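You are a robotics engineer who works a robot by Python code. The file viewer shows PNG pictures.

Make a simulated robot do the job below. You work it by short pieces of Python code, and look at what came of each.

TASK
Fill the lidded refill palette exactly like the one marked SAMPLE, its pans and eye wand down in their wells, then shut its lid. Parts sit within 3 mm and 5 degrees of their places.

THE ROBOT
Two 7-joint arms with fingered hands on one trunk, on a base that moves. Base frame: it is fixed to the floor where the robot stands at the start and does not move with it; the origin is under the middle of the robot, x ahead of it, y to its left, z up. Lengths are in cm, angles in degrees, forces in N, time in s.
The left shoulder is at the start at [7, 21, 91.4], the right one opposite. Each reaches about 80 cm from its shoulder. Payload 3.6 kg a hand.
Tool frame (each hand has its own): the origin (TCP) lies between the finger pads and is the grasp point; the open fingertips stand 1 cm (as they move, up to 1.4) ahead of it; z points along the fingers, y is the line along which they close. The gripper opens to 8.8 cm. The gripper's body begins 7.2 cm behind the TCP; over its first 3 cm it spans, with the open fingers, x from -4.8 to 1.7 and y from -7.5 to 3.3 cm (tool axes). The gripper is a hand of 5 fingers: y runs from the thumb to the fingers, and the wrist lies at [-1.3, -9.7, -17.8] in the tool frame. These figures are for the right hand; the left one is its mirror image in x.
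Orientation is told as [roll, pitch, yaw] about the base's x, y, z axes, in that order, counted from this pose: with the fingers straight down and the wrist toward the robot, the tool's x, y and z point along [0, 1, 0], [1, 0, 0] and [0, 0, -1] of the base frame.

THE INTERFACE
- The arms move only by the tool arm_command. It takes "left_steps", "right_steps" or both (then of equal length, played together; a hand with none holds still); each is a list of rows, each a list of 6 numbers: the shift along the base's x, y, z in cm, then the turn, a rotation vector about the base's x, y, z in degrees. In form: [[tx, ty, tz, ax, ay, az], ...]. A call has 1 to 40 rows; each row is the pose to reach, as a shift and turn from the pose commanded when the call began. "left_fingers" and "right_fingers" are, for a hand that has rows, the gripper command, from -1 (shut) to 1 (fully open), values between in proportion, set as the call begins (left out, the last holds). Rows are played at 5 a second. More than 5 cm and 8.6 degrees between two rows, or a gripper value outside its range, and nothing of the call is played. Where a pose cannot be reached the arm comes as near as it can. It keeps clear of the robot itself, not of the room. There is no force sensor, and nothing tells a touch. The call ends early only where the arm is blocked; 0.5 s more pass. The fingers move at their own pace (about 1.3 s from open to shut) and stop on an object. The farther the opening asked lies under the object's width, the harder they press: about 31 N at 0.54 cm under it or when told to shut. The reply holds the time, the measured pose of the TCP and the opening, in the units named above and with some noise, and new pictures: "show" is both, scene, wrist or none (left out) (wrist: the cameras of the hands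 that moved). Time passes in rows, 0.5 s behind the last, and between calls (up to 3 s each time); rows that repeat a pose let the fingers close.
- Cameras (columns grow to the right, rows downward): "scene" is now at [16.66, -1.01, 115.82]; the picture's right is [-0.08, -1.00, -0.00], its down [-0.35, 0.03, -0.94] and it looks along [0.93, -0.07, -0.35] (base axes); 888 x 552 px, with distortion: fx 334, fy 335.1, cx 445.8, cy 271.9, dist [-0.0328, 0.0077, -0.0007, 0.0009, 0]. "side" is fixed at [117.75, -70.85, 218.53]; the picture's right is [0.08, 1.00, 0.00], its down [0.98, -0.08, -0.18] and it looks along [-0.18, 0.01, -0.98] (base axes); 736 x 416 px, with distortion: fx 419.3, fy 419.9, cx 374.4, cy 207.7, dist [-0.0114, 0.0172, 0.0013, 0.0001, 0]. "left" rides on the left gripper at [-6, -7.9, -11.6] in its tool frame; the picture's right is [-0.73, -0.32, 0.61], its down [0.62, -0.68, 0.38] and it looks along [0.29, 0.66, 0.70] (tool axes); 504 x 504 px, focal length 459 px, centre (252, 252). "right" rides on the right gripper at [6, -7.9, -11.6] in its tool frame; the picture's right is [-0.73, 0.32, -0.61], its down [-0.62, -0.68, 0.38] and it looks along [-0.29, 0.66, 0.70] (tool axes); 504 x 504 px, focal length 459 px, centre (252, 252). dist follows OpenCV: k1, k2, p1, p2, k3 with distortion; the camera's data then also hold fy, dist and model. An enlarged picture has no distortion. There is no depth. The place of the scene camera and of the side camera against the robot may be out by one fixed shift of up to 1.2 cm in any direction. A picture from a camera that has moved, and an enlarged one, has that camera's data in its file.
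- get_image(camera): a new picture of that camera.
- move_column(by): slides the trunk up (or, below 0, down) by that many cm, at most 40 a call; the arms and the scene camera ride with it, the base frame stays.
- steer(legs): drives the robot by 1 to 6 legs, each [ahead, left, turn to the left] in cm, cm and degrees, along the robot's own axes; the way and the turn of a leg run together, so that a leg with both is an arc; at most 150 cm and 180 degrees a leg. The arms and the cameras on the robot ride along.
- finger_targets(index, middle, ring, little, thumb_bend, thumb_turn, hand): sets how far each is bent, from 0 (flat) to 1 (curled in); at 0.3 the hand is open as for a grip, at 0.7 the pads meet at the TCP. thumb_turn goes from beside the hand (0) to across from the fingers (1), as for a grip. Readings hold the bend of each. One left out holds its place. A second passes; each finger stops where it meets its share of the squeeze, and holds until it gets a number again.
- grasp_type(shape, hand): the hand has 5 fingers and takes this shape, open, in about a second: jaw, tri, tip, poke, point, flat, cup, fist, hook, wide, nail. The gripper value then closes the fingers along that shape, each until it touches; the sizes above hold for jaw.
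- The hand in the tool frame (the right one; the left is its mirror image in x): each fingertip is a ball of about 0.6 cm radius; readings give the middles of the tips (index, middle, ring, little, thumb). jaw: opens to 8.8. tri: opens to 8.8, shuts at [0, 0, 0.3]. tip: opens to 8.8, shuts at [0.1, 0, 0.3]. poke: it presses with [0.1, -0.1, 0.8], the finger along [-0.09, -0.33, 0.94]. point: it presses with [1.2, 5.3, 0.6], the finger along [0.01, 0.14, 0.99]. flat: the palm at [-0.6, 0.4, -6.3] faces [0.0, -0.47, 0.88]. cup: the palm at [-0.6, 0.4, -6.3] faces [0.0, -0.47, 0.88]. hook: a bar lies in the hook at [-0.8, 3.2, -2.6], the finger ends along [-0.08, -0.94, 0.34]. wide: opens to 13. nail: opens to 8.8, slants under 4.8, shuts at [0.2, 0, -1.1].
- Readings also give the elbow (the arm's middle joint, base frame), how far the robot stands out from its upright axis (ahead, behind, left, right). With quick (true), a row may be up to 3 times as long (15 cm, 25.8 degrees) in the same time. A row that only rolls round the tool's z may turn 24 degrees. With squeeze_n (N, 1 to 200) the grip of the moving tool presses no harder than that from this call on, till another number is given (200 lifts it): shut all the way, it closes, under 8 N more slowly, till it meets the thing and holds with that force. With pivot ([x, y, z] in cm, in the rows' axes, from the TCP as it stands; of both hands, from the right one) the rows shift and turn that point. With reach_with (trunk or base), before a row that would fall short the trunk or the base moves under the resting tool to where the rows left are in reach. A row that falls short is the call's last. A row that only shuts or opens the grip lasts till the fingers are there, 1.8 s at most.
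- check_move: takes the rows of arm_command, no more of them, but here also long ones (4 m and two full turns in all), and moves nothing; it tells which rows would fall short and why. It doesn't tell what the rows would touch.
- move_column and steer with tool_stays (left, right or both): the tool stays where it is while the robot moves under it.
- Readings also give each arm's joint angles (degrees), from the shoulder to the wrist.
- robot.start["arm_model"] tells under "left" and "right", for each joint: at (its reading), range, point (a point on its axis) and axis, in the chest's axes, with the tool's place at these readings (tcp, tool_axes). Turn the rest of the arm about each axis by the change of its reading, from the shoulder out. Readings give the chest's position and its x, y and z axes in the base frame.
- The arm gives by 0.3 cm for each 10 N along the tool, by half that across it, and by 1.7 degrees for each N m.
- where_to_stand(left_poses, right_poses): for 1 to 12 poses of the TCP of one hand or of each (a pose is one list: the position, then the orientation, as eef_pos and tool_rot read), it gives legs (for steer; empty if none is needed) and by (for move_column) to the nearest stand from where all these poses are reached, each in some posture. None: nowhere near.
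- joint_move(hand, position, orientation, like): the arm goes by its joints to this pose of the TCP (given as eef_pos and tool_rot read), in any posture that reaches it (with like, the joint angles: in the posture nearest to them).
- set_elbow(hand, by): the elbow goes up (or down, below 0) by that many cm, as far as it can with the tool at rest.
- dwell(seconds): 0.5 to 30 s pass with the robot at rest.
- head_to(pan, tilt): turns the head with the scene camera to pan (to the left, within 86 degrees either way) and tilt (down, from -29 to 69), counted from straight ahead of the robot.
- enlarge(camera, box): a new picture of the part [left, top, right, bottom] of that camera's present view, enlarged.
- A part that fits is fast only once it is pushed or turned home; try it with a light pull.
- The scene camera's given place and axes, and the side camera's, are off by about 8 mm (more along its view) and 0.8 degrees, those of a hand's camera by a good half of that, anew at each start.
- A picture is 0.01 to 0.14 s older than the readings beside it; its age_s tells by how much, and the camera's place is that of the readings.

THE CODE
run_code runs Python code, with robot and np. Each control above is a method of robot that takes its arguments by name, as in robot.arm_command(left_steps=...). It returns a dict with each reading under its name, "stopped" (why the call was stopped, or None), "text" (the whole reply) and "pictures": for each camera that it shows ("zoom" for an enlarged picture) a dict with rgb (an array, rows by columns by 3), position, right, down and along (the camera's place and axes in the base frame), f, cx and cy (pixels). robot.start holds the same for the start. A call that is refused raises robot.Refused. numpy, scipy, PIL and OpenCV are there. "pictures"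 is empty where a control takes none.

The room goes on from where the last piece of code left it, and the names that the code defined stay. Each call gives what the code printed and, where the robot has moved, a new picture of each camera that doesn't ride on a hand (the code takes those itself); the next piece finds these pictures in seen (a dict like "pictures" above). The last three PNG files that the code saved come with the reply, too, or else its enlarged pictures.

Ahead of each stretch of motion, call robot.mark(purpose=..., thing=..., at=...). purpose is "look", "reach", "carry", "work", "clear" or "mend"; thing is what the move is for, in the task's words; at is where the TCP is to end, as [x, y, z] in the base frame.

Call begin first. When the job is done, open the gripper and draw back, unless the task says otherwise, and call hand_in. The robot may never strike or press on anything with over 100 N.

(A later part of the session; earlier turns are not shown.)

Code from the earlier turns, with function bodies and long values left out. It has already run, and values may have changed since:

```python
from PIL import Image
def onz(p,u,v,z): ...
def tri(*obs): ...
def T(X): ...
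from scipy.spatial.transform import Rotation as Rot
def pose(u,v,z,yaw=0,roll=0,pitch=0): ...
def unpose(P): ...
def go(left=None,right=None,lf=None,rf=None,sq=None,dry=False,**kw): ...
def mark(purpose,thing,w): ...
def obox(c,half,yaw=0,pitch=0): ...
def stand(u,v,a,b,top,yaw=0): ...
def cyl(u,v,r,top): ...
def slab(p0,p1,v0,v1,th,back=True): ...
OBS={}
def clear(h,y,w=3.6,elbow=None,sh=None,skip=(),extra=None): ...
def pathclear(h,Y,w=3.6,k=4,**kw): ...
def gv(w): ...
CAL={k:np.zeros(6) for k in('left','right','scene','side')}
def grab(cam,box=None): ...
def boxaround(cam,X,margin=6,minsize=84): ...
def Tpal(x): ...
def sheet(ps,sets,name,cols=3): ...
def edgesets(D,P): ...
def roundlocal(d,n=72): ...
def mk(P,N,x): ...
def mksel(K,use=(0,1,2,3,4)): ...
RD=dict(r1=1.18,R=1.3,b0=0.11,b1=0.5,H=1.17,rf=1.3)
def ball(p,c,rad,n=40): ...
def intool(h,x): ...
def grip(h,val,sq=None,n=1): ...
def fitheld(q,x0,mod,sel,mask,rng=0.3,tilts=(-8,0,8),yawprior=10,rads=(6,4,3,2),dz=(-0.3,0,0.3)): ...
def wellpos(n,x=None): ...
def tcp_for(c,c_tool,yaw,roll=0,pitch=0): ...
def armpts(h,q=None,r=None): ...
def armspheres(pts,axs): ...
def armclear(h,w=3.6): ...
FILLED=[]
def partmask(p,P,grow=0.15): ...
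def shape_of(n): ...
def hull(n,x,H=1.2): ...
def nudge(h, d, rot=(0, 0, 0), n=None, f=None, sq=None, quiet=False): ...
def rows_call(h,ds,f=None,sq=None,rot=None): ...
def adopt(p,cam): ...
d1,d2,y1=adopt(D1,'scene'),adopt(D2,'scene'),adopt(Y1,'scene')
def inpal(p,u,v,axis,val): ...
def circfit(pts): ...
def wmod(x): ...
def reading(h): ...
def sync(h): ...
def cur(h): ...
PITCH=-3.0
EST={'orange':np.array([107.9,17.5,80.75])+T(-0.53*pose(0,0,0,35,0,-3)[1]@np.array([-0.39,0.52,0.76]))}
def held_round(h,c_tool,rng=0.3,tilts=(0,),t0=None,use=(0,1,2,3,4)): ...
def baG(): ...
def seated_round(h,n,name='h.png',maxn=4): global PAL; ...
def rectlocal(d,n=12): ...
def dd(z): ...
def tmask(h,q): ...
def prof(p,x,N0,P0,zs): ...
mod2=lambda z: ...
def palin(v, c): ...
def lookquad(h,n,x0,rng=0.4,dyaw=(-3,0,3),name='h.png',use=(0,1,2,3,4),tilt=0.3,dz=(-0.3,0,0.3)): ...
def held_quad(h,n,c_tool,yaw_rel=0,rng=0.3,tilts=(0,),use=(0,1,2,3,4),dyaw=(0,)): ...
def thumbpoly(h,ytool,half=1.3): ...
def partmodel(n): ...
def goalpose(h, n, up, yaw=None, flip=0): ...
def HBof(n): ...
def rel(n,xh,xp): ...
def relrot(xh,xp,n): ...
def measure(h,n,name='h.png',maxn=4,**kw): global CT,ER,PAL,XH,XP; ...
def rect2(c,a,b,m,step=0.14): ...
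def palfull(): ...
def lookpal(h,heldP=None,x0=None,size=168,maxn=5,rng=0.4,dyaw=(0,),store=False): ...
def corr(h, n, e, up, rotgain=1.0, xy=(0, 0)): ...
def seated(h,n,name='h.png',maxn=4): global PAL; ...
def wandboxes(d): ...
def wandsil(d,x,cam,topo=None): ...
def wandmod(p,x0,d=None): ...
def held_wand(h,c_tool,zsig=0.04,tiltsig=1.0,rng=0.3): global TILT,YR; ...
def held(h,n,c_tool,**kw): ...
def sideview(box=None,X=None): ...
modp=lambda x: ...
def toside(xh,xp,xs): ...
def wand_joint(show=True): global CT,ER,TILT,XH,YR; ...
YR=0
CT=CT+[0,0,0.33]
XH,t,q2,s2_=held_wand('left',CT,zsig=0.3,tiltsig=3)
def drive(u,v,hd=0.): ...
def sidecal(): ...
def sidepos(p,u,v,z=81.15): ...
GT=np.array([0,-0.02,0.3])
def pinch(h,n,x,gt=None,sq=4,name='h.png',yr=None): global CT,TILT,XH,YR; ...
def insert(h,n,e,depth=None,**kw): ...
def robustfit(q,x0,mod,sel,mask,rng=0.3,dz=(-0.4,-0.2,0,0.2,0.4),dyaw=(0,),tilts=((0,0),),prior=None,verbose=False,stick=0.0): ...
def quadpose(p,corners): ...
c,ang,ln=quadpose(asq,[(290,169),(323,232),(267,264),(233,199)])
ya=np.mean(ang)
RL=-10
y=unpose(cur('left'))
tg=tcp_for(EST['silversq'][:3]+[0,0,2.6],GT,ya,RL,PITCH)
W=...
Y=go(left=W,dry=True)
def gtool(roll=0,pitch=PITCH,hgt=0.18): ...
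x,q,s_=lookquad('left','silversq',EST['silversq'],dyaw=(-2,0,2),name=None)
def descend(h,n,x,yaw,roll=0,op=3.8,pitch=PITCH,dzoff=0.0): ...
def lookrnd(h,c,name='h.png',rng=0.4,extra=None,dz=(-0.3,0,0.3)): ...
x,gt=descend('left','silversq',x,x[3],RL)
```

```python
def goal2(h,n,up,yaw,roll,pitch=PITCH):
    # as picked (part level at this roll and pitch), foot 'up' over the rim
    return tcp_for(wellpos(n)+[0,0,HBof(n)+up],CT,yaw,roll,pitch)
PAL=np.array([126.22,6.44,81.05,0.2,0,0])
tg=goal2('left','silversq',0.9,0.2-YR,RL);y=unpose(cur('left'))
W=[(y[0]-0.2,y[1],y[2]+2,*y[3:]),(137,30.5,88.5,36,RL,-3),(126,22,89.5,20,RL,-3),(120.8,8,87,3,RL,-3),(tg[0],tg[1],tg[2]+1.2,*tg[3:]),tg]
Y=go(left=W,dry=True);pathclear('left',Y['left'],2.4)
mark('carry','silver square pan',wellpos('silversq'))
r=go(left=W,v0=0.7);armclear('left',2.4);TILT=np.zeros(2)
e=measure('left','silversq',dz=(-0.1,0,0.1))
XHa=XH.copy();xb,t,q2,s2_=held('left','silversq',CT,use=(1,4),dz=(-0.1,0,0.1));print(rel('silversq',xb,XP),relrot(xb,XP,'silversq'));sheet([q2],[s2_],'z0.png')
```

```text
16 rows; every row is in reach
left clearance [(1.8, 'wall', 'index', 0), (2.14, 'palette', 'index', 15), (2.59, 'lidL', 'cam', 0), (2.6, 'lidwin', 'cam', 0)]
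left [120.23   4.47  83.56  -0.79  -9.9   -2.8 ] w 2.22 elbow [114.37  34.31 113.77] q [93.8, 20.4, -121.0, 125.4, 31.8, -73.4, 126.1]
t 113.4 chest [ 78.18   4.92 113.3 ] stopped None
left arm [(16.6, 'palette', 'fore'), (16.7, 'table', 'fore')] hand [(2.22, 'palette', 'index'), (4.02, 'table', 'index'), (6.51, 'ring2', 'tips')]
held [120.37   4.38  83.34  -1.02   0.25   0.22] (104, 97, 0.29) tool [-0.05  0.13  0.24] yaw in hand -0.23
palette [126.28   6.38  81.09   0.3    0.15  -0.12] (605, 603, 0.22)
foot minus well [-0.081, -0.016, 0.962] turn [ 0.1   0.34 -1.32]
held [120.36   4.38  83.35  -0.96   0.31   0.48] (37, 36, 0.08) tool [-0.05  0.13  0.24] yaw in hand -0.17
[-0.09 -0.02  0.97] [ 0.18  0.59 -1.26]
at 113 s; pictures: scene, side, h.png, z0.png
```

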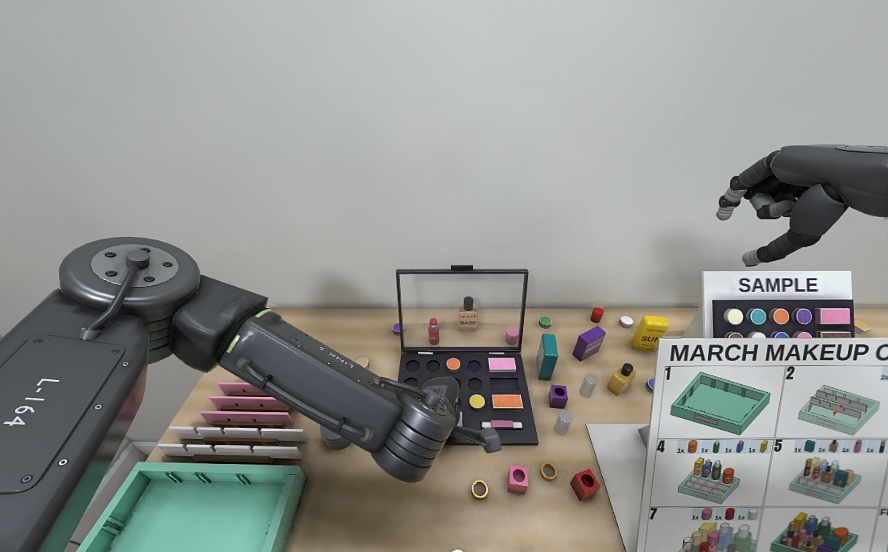

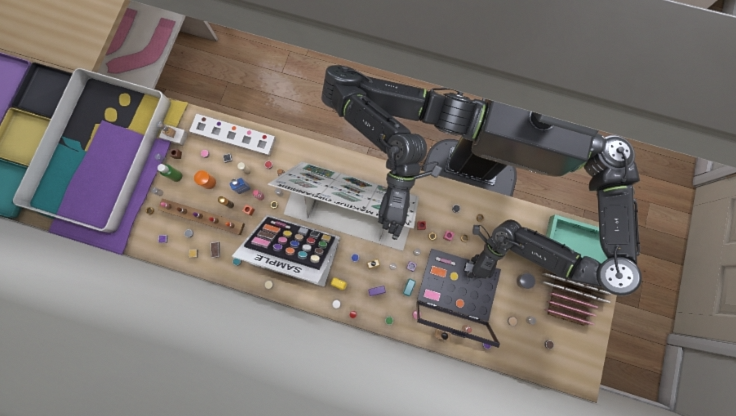

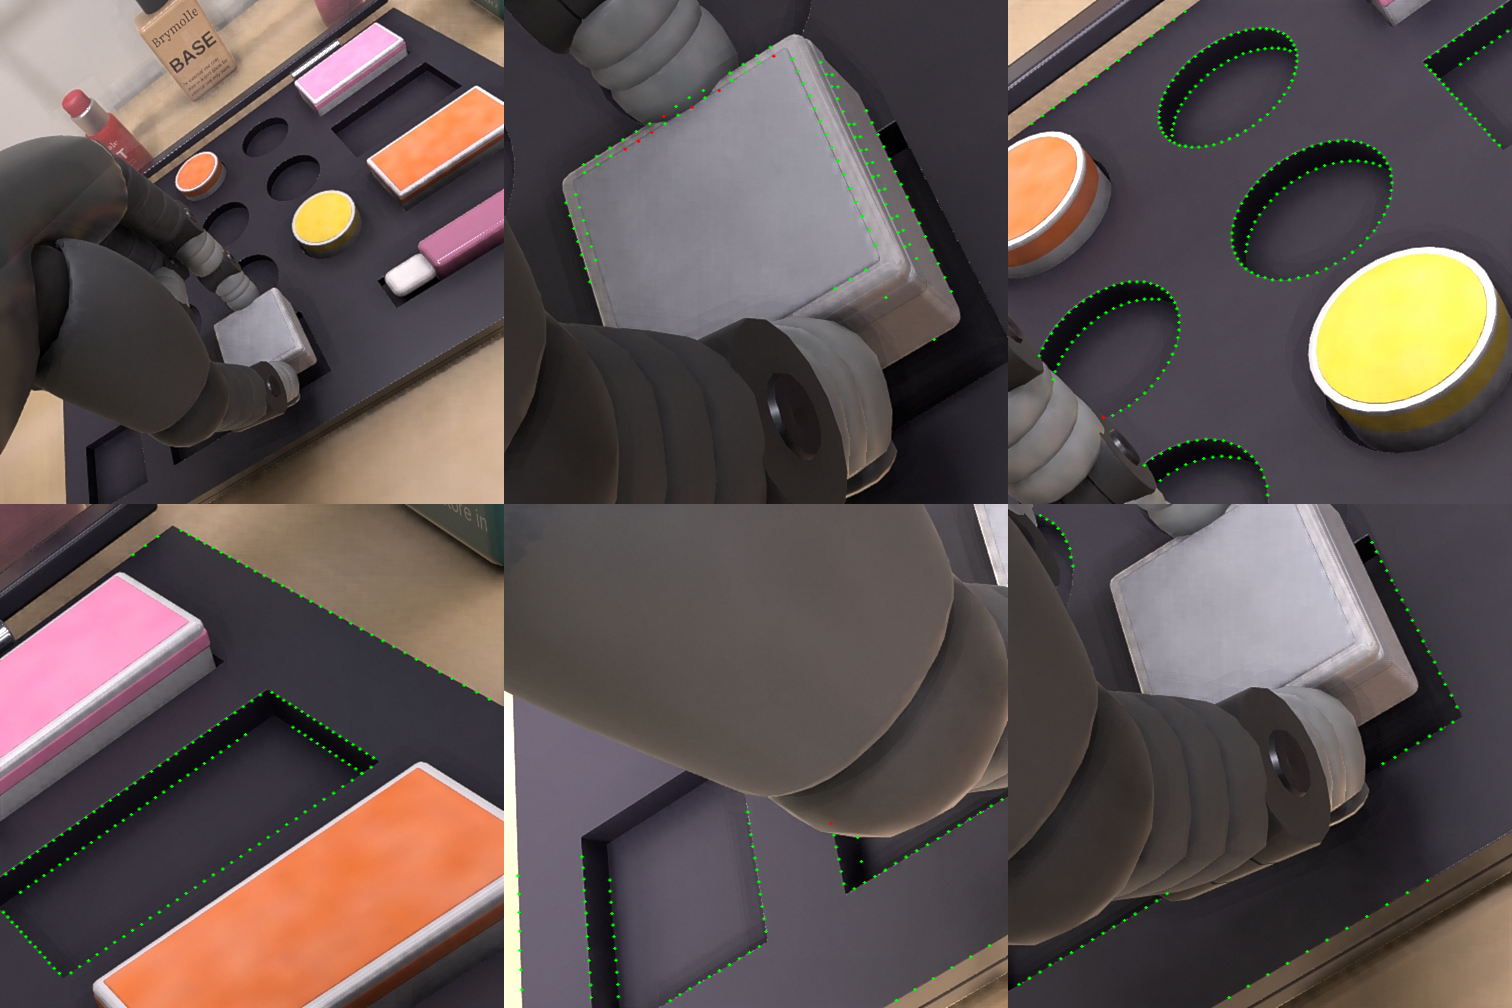

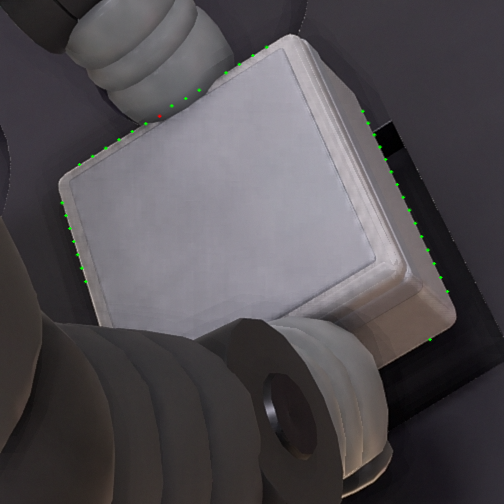

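```python
def insert(h,n,e,depth=None,**kw):
    ytol=1.6 if shape_of(n)=='sq' else 0.9
    d,rot=corr(h,n,e,0.12,1.0 if np.abs(ER).max()>0.6 else 0.0);nudge(h,d,rot,n=2)
    e=measure(h,n,name='z0.png',**kw)
    for it in range(2):
        if np.hypot(*e[:2])<0.09 and abs(ER[2])<ytol: break
        d,rot=corr(h,n,e,min(e[2],0.12),0.8 if abs(ER[2])>0.6 else 0.0);d[:2]*=0.85;nudge(h,d,rot,n=1);e=measure(h,n,name='z0.png',**kw)
    dep=depth or min(0.42,CT[2]+0.07);dz=e[2]+dep;c=-0.8*e[:2]
    rows_call(h,[(c[0],c[1],-min(max(e[2]-0.05,0),dz/3)),(c[0],c[1],-dz*0.66),(c[0],c[1],-dz)])
    kw=dict(kw);kw['use']=(0,2,3) if shape_of(n)=='round' else (0,1,2,3)
    return measure(h,n,name='h.png',**kw)
e=insert('left','silversq',e,dz=(-0.1,0,0.1))
```

```text
t 114.4 left [120.29   4.52  82.6    0.7  -10.07  -3.08] moved [ 0.06  0.05 -0.96] asked [ 0.07  0.02 -0.84] w 2.22
held [120.54   4.44  82.35   0.45   0.    -0.  ] (86, 75, 0.35) tool [-0.04  0.24  0.27] yaw in hand -0.24
palette [126.19   6.43  81.05   0.28   0.09   0.  ] (744, 739, 0.2)
foot minus well [0.196, -0.009, -0.0] turn [-0.09 -0.    0.17]
t 114.9 left [120.22   4.33  82.53   0.62 -10.16  -3.13] moved [-0.07 -0.19 -0.07] asked [-0.17  0.01  0.  ] w 2.22
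held [120.37   4.23  82.33   0.5    0.1    0.77] (97, 81, 0.39) tool [-0.06  0.13  0.23] yaw in hand -0.12
palette [126.2    6.26  81.02   0.15   0.1   -0.1 ] (662, 653, 0.21)
foot minus well [-0.003, -0.055, 0.02] turn [-0.01  0.87  0.35]
t 115.8 left [120.27   4.5   82.28   0.77 -10.24  -3.17] moved [ 0.05  0.17 -0.25] asked [ 0.    0.04 -0.32] w 2.22
held [120.5    4.27  81.94   0.44   0.23  -0.53] (72, 65, 0.2) tool [-0.16  0.21  0.39] yaw in hand -0.33
palette [126.31   6.31  81.02   0.31   0.03  -0.12] (674, 661, 0.19)
foot minus well [0.045, -0.057, -0.374] turn [ 0.2  -0.41  0.13]
at 116 s; pictures: scene, side, z0.png, h.png
```

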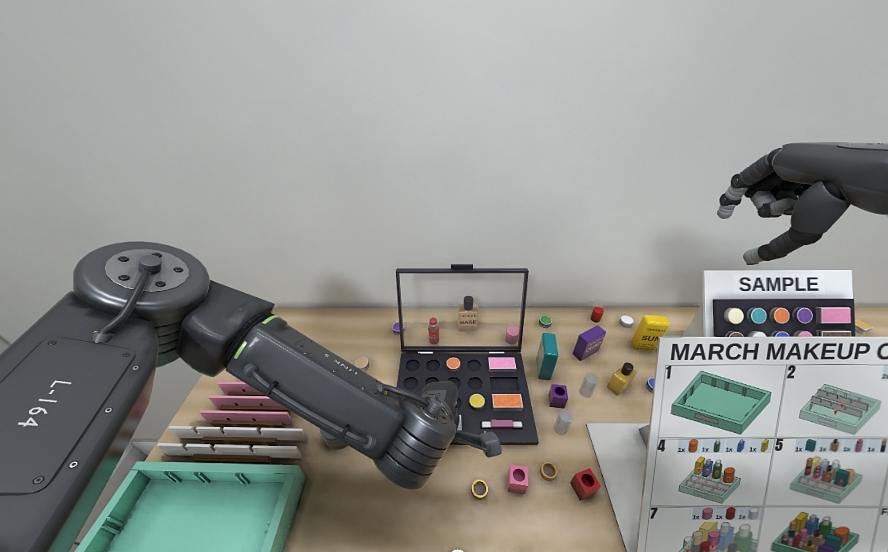

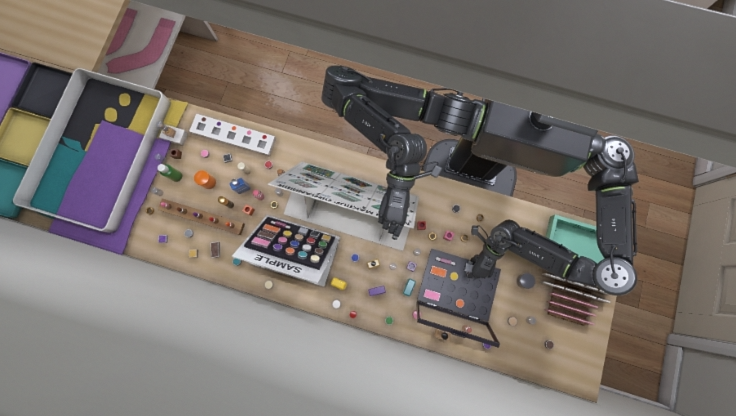

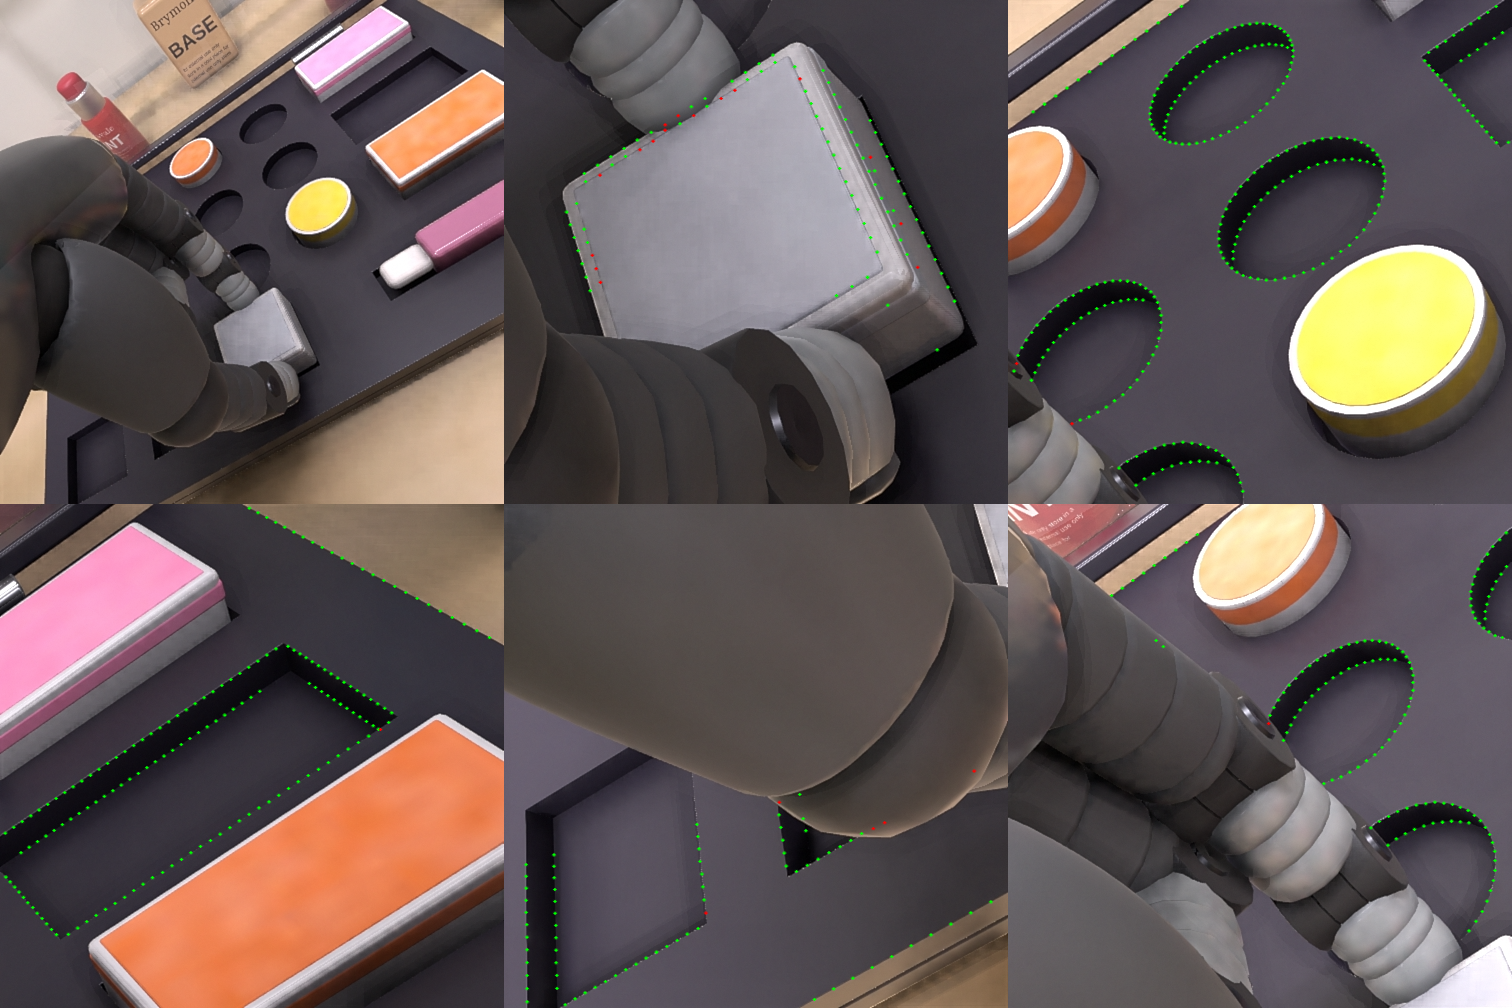

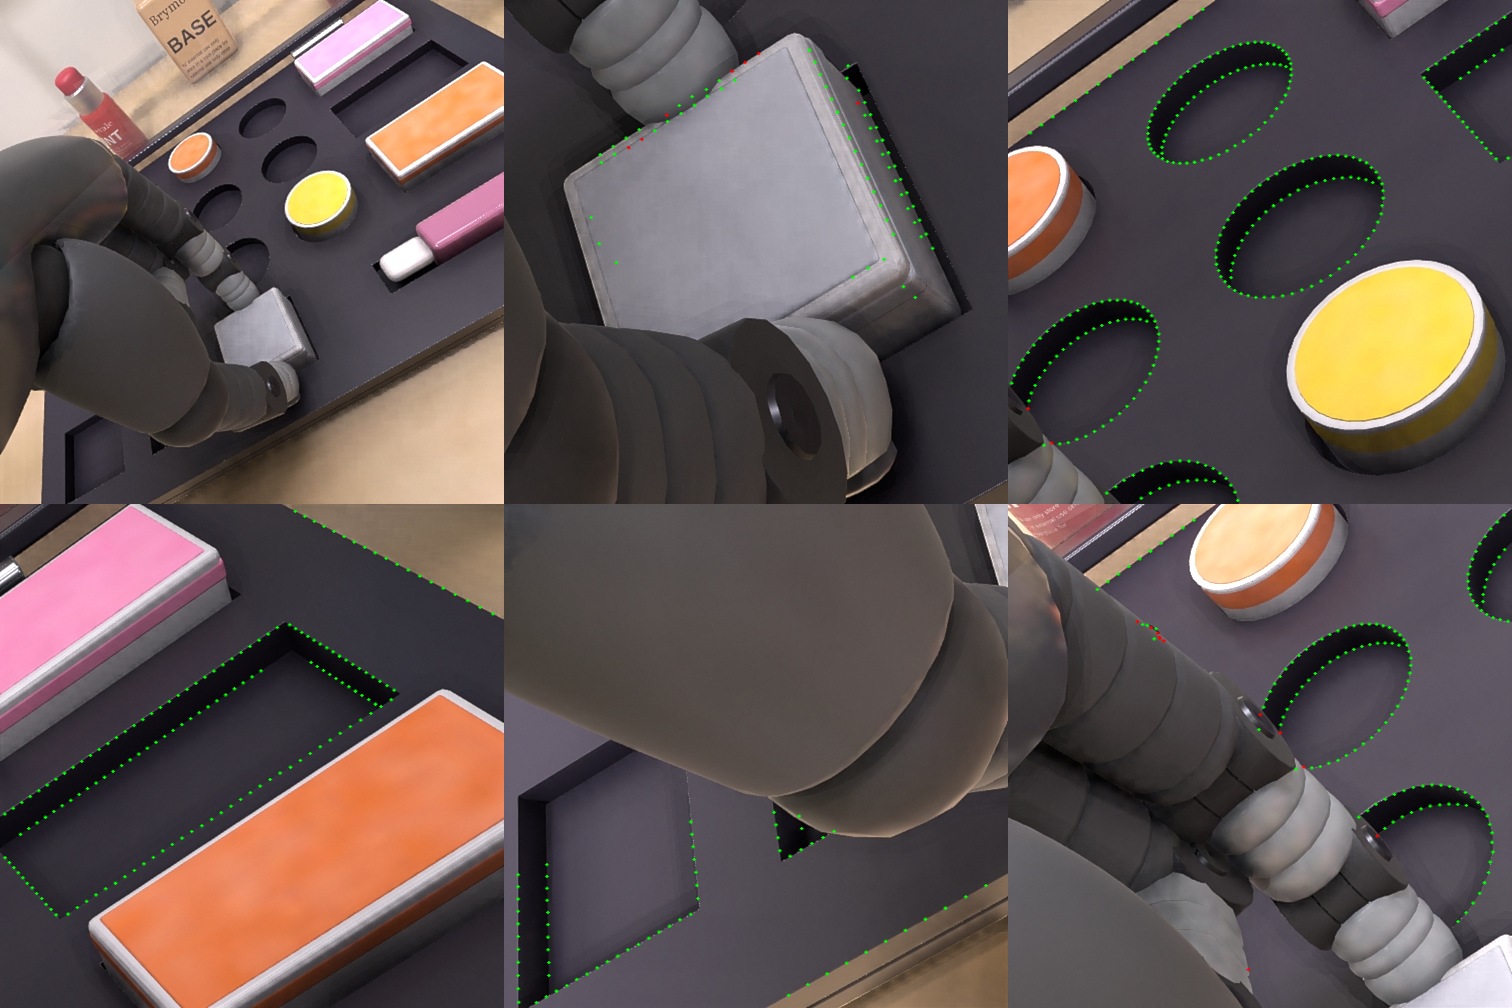

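```python
mark('clear','silver square pan',wellpos('silversq')+[0,0,1.3])
r=grip('left',gv(3.7));seated('left','silversq')
FILLED.append('silversq')
zp=grab('side',[455,300,535,360]);Image.fromarray(zp['rgb']).save('z0.png')
zl=grab('scene',[380,255,540,360]);Image.fromarray(zl['rgb']).save('z1.png')
```

```text
t 117.5 w 3.84 tips [-0.01, 2.46, 0.26] [0.04, -2.58, 0.14] [120.27   4.5   82.25   0.77 -10.22  -3.16]
palette [126.32   6.31  81.04   0.3    0.03  -0.13] (644, 638, 0.19)
silversq top minus well [-0.023, 0.036, 0.861] turn [0.01 0.26 0.04] (133, 121, 0.37)
at 118 s; pictures: scene, side, h.png, z0.png, z1.png
```

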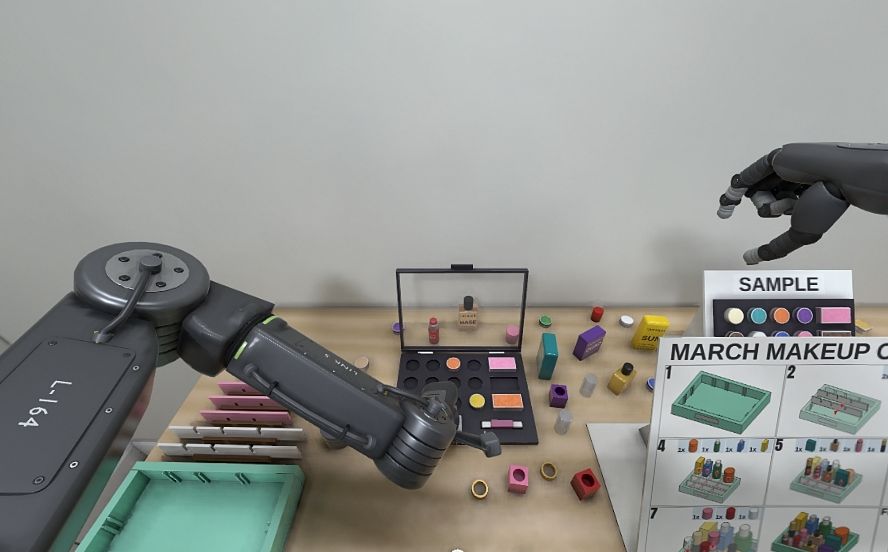

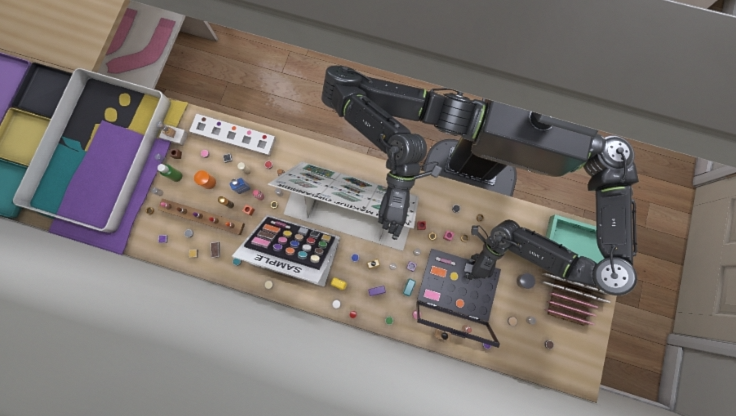

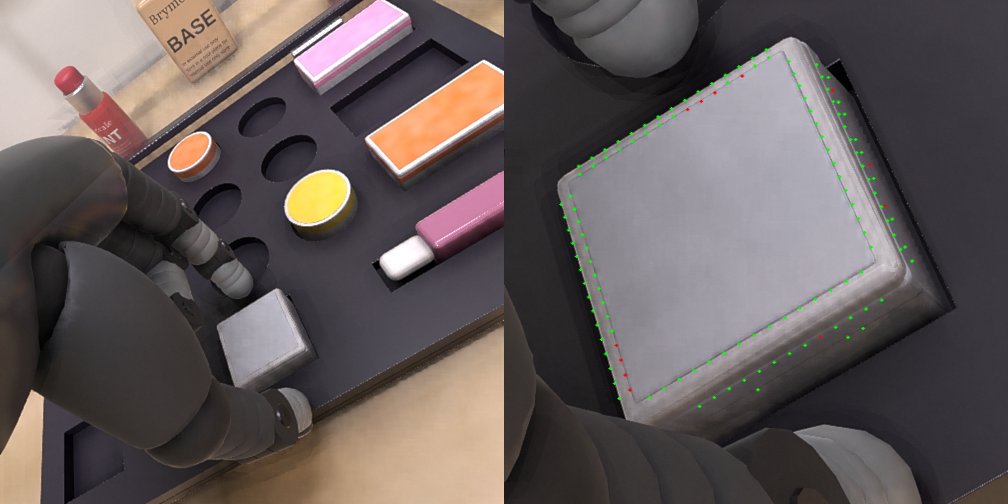

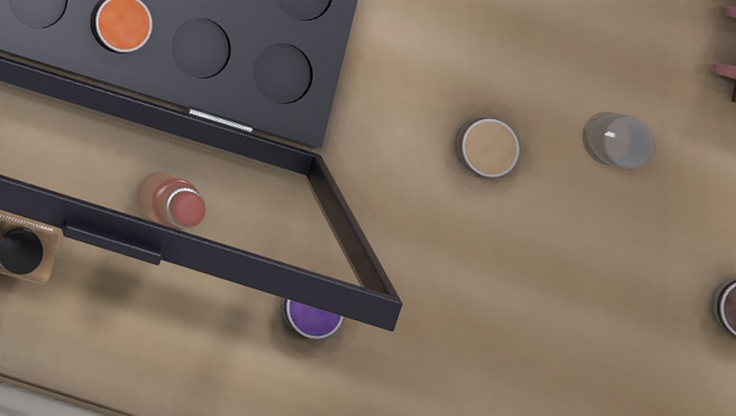

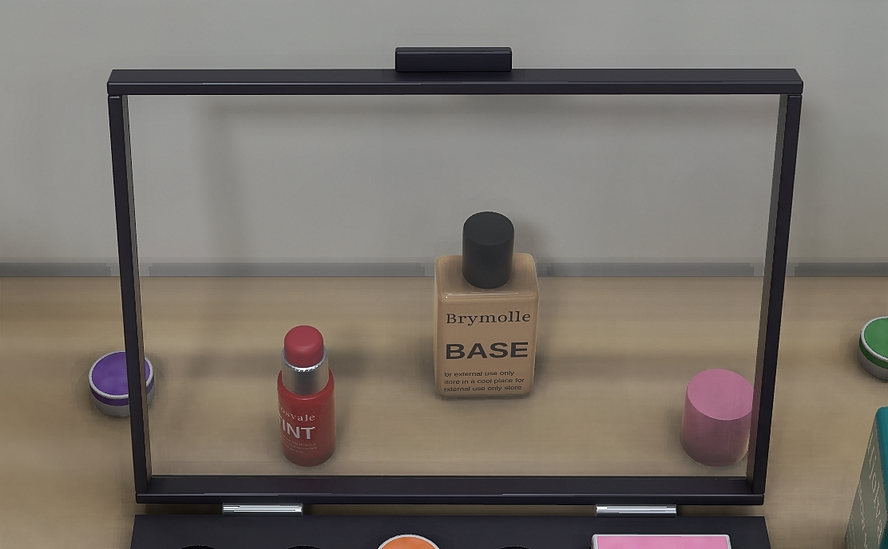

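```python
PT=np.array([126.23,6.42,81.02,0.24,0.05,-0.05])
o0,R0_=Tpal(np.array([126.59,5.456,81.17,-0.621,-0.538,0.028]));o1,R1=Tpal(PT);A=R1@R0_.T
pos=o1+A@(d1['pn']-o0);Rc=A@d1['Rn'];CAL['scene']=np.r_[d1['Rn'].T@(pos-d1['pn']),np.degrees(Rot.from_matrix(d1['Rn'].T@Rc).as_rotvec())];print(CAL['scene'])
zl=grab('scene',[380,255,540,360])
for n,a,b in [('TL rim',(401,303),(108,85)),('TL back',(394,331),(113,70)),('BL rim',(321,157),(137,503)),('tab L back',(159,265),(396,48)),('lipstick',(187,208),(304,342)),('purple',(314,312),(121,376)),('pal BL',(321,148),(135,516))]:
    X,e_=tri((zp,*a),(zl,*b));print(n,T(X),e_)
print(T(onz(zp,314,312,81.17)),T(onz(zl,121,376,81.17)),'tan',T(onz(zp,490,148,81.17)))
print('wall',T(onz(zl,400,276,79.9)),T(onz(zl,400,263,79.9)))
```

```text
[ 0.21  0.43 -0.17  0.07 -1.04 -0.07]
TL rim [139.77  14.76  97.69] [0.06, 0.06]
TL back [140.91  14.79  97.47] [0.09, 0.09]
BL rim [135.19  14.75  81.35] [0.06, 0.06]
tab L back [141.17   4.99  98.21] [0.05, 0.05]
lipstick [139.06   8.42  85.97] [0.0, 0.0]
purple [141.93  16.24  80.96] [0.04, 0.04]
pal BL [134.8   14.77  81.05] [0.02, 0.02]
[141.93  16.22  81.17] [141.73  16.15  81.17] tan [132.53  22.19  81.17]
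wall [148.88   4.83  79.9 ] [149.7    4.83  79.9 ]
at 118 s; pictures: 685_zoom.png
```

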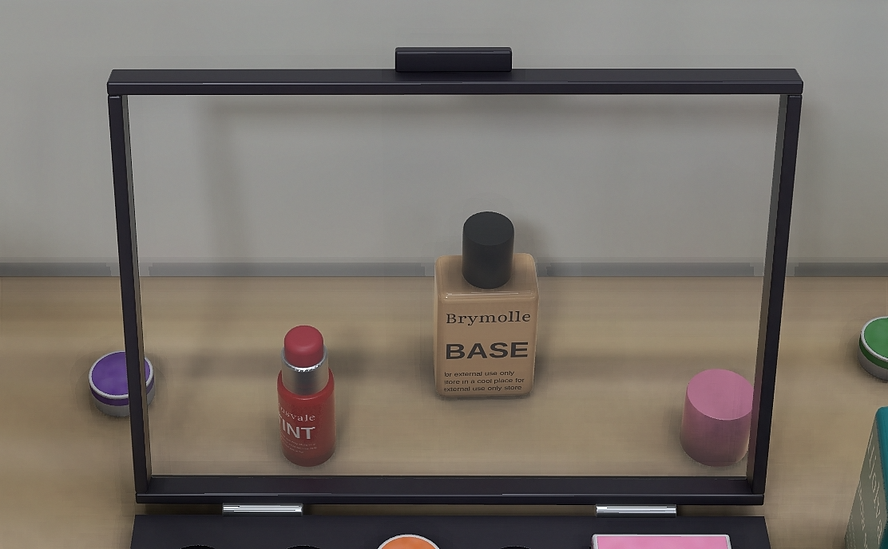

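```python
OBS['lidwin']=slab((136.1,81.0),(140.75,97.5),-8.85,14.8,0.3)
OBS['lidL']=slab((135.15,81.3),(139.8,97.75),14.4,14.8,1.25);OBS['lidR']=slab((135.15,81.3),(139.8,97.75),-8.85,-8.45,1.25)
OBS['lidT']=slab((139.65,97.3),(139.8,97.8),-8.85,14.8,1.25);OBS['lidtab']=slab((140.4,97.5),(140.65,98.4),0.9,5.1,0.6)
OBS['palette']=stand(126.23,2.97,17.2,23.6,81.87);OBS['wall']=obox([158.9,-50,100],[10,200,100]);OBS['lipstick']=cyl(139.06,8.42,1.1,86.4)
EST['purple']=np.array([141.93,16.22,81.17])
def best_pose(h,c,yaws,rolls,w=3.8,ups=(0,2.6),skip=(),top=8,pitch=PITCH):
    out=[]
    for yw in yaws:
        for rl in rolls:
            cl=[]
            for up in ups: cl+=[a for a in clear(h,tcp_for(np.array(c[:3])+[0,0,up],gtool(rl,pitch),yw,rl,pitch),w,skip=skip) if not(a[1] in('table','palette') and a[2] in('index','thumb'))][:2]
            cl.sort();out.append((cl[0][0],yw,rl,cl[:3]))
    out.sort(key=lambda a:-a[0])
    for a in out[:top]:print(a)
best_pose('left',EST['purple'],range(-70,11,10),(0,-5,-10,-15,-20,-25),top=14)
for rl in(0,-10,-20):
    for yw in(-10,0,10): print(rl,yw,clear('left',tcp_for(wellpos('purple')+[0,0,0.95],gtool(rl),yw,rl,PITCH),3.4)[:4])
```

```text
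(2.47, -20, -15, [(2.47, 'wall', 'palm'), (2.47, 'wall', 'palm'), (2.55, 'lidwin', 'thumb')])
(2.28, -10, -25, [(2.28, 'lidwin', 'tips'), (2.31, 'lidL', 'tips'), (2.77, 'lidwin', 'thumb')])
(2.26, -20, -20, [(2.26, 'wall', 'palm'), (2.26, 'wall', 'palm'), (2.65, 'lidwin', 'tips')])
(2.21, -10, -20, [(2.21, 'lidwin', 'thumb'), (2.23, 'lidL', 'thumb'), (2.61, 'lidwin', 'thumb')])
(2.06, -20, -25, [(2.06, 'wall', 'palm'), (2.06, 'wall', 'palm'), (2.67, 'lidwin', 'tips')])
(2.04, -10, -15, [(2.04, 'lidwin', 'thumb'), (2.06, 'lidL', 'thumb'), (2.3, 'lidwin', 'thumb')])
(2.01, -30, -10, [(2.01, 'lidwin', 'palm'), (2.03, 'lidL', 'palm'), (2.06, 'wall', 'palm')])
(1.85, 0, -25, [(1.85, 'lidwin', 'thumb'), (1.87, 'lidL', 'thumb'), (2.26, 'lidwin', 'thumb')])
(1.83, -20, -10, [(1.83, 'lidwin', 'palm'), (1.85, 'lidL', 'palm'), (2.05, 'lidwin', 'thumb')])
(1.74, -30, -15, [(1.74, 'wall', 'palm'), (1.74, 'wall', 'palm'), (2.81, 'lidwin', 'palm')])
(1.69, 0, -20, [(1.69, 'lidwin', 'thumb'), (1.72, 'lidL', 'thumb'), (2.12, 'lidwin', 'thumb')])
(1.54, 0, -15, [(1.54, 'lidwin', 'thumb'), (1.56, 'lidL', 'thumb'), (1.76, 'lidwin', 'thumb')])
(1.53, -10, -10, [(1.53, 'lidL', 'thumb'), (1.53, 'lidwin', 'thumb'), (1.56, 'lidL', 'thumb')])
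(1.52, -40, -10, [(1.52, 'wall', 'palm'), (1.52, 'wall', 'palm'), (2.17, 'lidwin', 'palm')])
0 -10 [(0.93, 'palette', 'index'), (1.32, 'lidwin', 'tips'), (2.8, 'table', 'index'), (4.8, 'lipstick', 'curled')]
0 0 [(0.93, 'palette', 'index'), (1.28, 'lidwin', 'tips'), (2.8, 'table', 'index'), (5.05, 'lipstick', 'curled')]
0 10 [(0.93, 'palette', 'index'), (1.32, 'lidwin', 'tips'), (2.8, 'table', 'index'), (5.29, 'lipstick', 'curled')]
-10 -10 [(0.92, 'palette', 'index'), (1.17, 'lidwin', 'curled'), (2.79, 'table', 'index'), (3.97, 'lipstick', 'curled')]
-10 0 [(0.92, 'palette', 'index'), (1.28, 'lidwin', 'tips'), (2.79, 'table', 'index'), (4.45, 'lipstick', 'palm')]
-10 10 [(0.92, 'palette', 'index'), (1.32, 'lidwin', 'tips'), (2.79, 'table', 'index'), (4.88, 'lipstick', 'curled')]
-20 -10 [(0.87, 'palette', 'index'), (0.99, 'lidwin', 'curled'), (2.74, 'table', 'index'), (2.89, 'lipstick', 'palm')]
-20 0 [(0.87, 'palette', 'index'), (1.28, 'lidwin', 'tips'), (2.74, 'table', 'index'), (3.61, 'lipstick', 'palm')]
-20 10 [(0.87, 'palette', 'index'), (1.32, 'lidwin', 'tips'), (2.74, 'table', 'index'), (4.46, 'lipstick', 'curled')]
at 118 s; pictures: none, as the robot has not moved
```

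```python
YW,RL=-20,-15
y=unpose(cur('left'));tg=tcp_for(EST['purple']+[0,0,2.4],gtool(RL),YW,RL,PITCH)
W=[(y[0],y[1],y[2]+2.2,*y[3:]),(123,11,88,-4,-11,-3),(130,21,88.5,-12,-14,-3),(138.5,20.5,87,-18,RL,-3),(141.6,17.2,85,YW,RL,-3),tg]
Y=go(left=W,dry=True);pathclear('left',Y['left'],3.8)
mark('reach','purple round pan',EST['purple'])
r=go(left=W,v0=0.7);armclear('left')
x,q,s_=lookrnd('left',EST['purple'])
```

```text
14 rows; every row is in reach
left clearance [(1.8, 'palette', 'index', 0), (2.47, 'wall', 'palm', 13), (2.58, 'lidwin', 'thumb', 13), (2.6, 'lidL', 'thumb', 13)]
left [141.87  16.42  83.89 -19.89 -15.12  -3.09] w 3.82 elbow [112.05  40.76 113.13] q [92.7, 33.0, -119.7, 77.2, 92.6, -20.7, 31.4]
t 121.9 chest [ 78.21   5.07 113.14] stopped None
left arm [(9.1, 'lidL', 'fore'), (9.1, 'lidT', 'fore')] hand [(2.58, 'wall', 'palm'), (2.61, 'lidwin', 'thumb'), (2.63, 'lidL', 'thumb')]
round [141.73  16.11  81.3    0.     0.16  -0.47] (119, 119, 0.27)
at 122 s; pictures: scene, side, h.png
```

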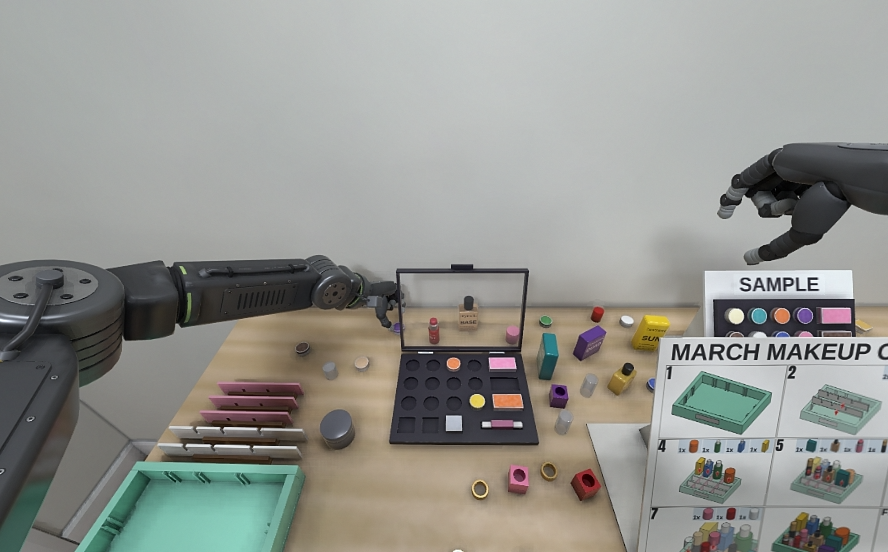

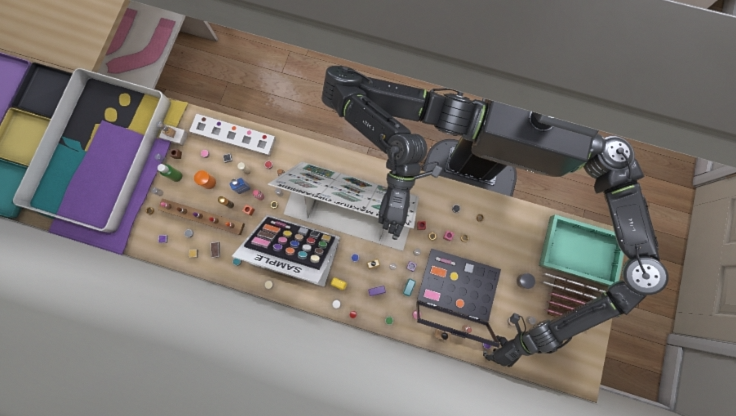

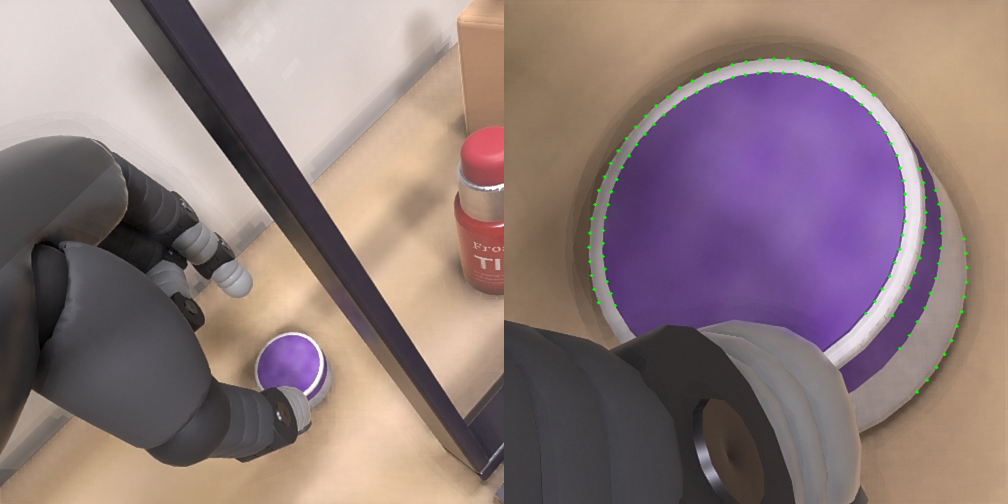

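```python
x,gt=descend('left','purple',x,YW,RL,op=None)
if np.abs(intool('left',x)[0]-gt).max()<0.3: pinch('left','purple',x,gt)
```

```text
left [141.83  16.25  81.62 -20.02 -14.75  -2.8 ] w 3.82 elbow [112.56  39.82 112.15] q [90.3, 31.0, -120.9, 74.5, 92.3, -18.5, 31.3]
t 123.2 chest [ 78.32   5.09 113.35] stopped None
round [141.62  16.17  81.33  -0.     0.08  -0.44] (156, 153, 0.28)
before [-0.07 -0.18  0.31] want [-0.05 -0.01  0.33]
t 124.8 left [141.7   16.09  81.5  -20.01 -14.82  -2.7 ] moved [-0.13 -0.16 -0.12] asked [-0.17  0.    0.  ] w 1.99
tips [-0.07, 1.6, 0.35] [0.06, -1.74, 0.29]
held [141.66  16.12  81.23 -20.01   0.14  -0.79] (101, 95, 0.27) tool [ 0.08 -0.06  0.25] yaw in hand 0.0
at 125 s; pictures: scene, side, z0.png, h.png
```

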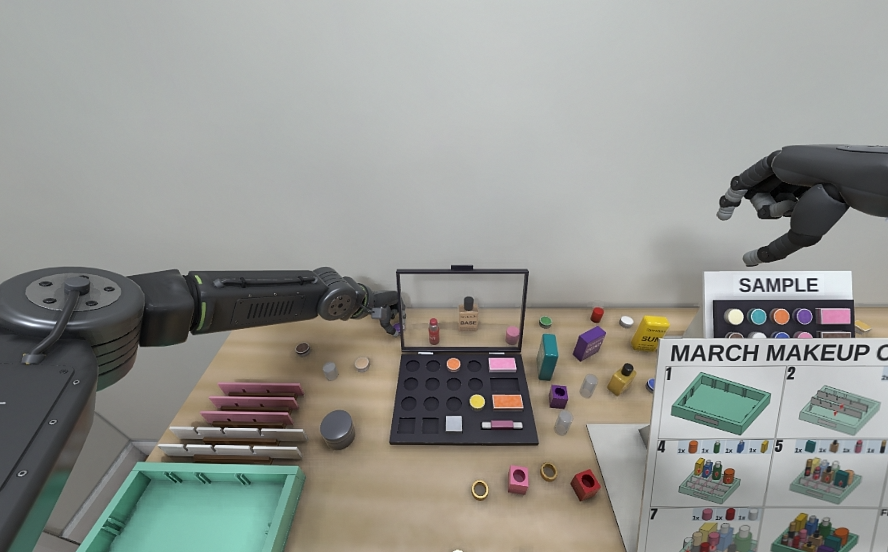

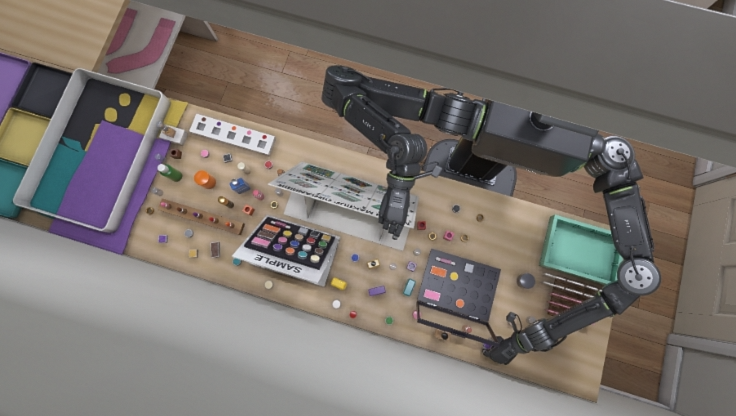

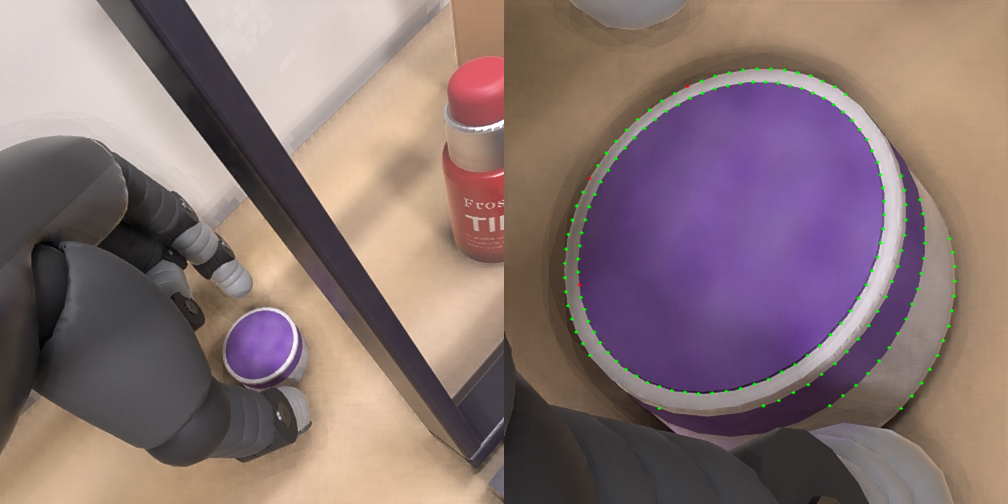

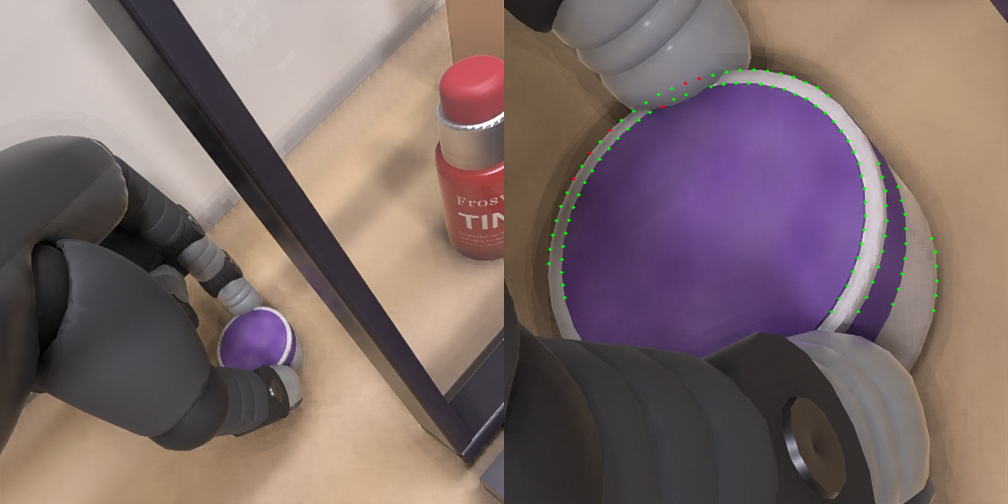

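```python
PAL=np.array([126.24,6.42,81.04,0.22,0,0])
tg=goal2('left','purple',0.9,0,RL);y=unpose(cur('left'))
W=[(y[0],y[1]+0.3,y[2]+2,*y[3:]),(139,20.5,86.5,-18,RL,-3),(130,20.5,88,-12,RL,-3),(126,11,88,-5,RL,-3),(129.5,2,86.5,0,RL,-3),(tg[0]-0.2,tg[1],tg[2]+1.1,*tg[3:]),tg]
Y=go(left=W,dry=True);pathclear('left',Y['left'],2.4)
mark('carry','purple round pan',wellpos('purple'))
r=go(left=W,v0=0.6);armclear('left',2.4);TILT=np.zeros(2)
e=measure('left','purple',dz=(-0.1,0,0.1))
```

```text
15 rows; every row is in reach
left clearance [(1.71, 'lidwin', 'curled', 14), (2.09, 'palette', 'index', 14), (2.47, 'lidL', 'thumb', 0), (2.71, 'wall', 'palm', 0)]
left [132.11   0.66  83.62  -0.24 -15.18  -3.14] w 1.98 elbow [114.59  33.68 109.52] q [84.3, 19.0, -107.7, 98.9, 36.0, -59.0, 106.4]
t 129.0 chest [ 78.3    5.03 113.32] stopped None
left arm [(14.4, 'palette', 'fore'), (14.9, 'lidT', 'fore')] hand [(1.78, 'lidwin', 'curled'), (2.2, 'palette', 'index'), (4.07, 'table', 'index')]
held [132.07   0.72  83.32  -0.24  -0.31  -2.16] (98, 89, 0.37) tool [ 0.14 -0.06  0.27] yaw in hand 0.0
palette [126.28   6.42  81.05   0.3    0.21  -0.08] (263, 230, 0.26)
foot minus well [-0.035, 0.12, 0.984] turn [-0.54 -2.07  0.  ]
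at 129 s; pictures: scene, side, h.png
```

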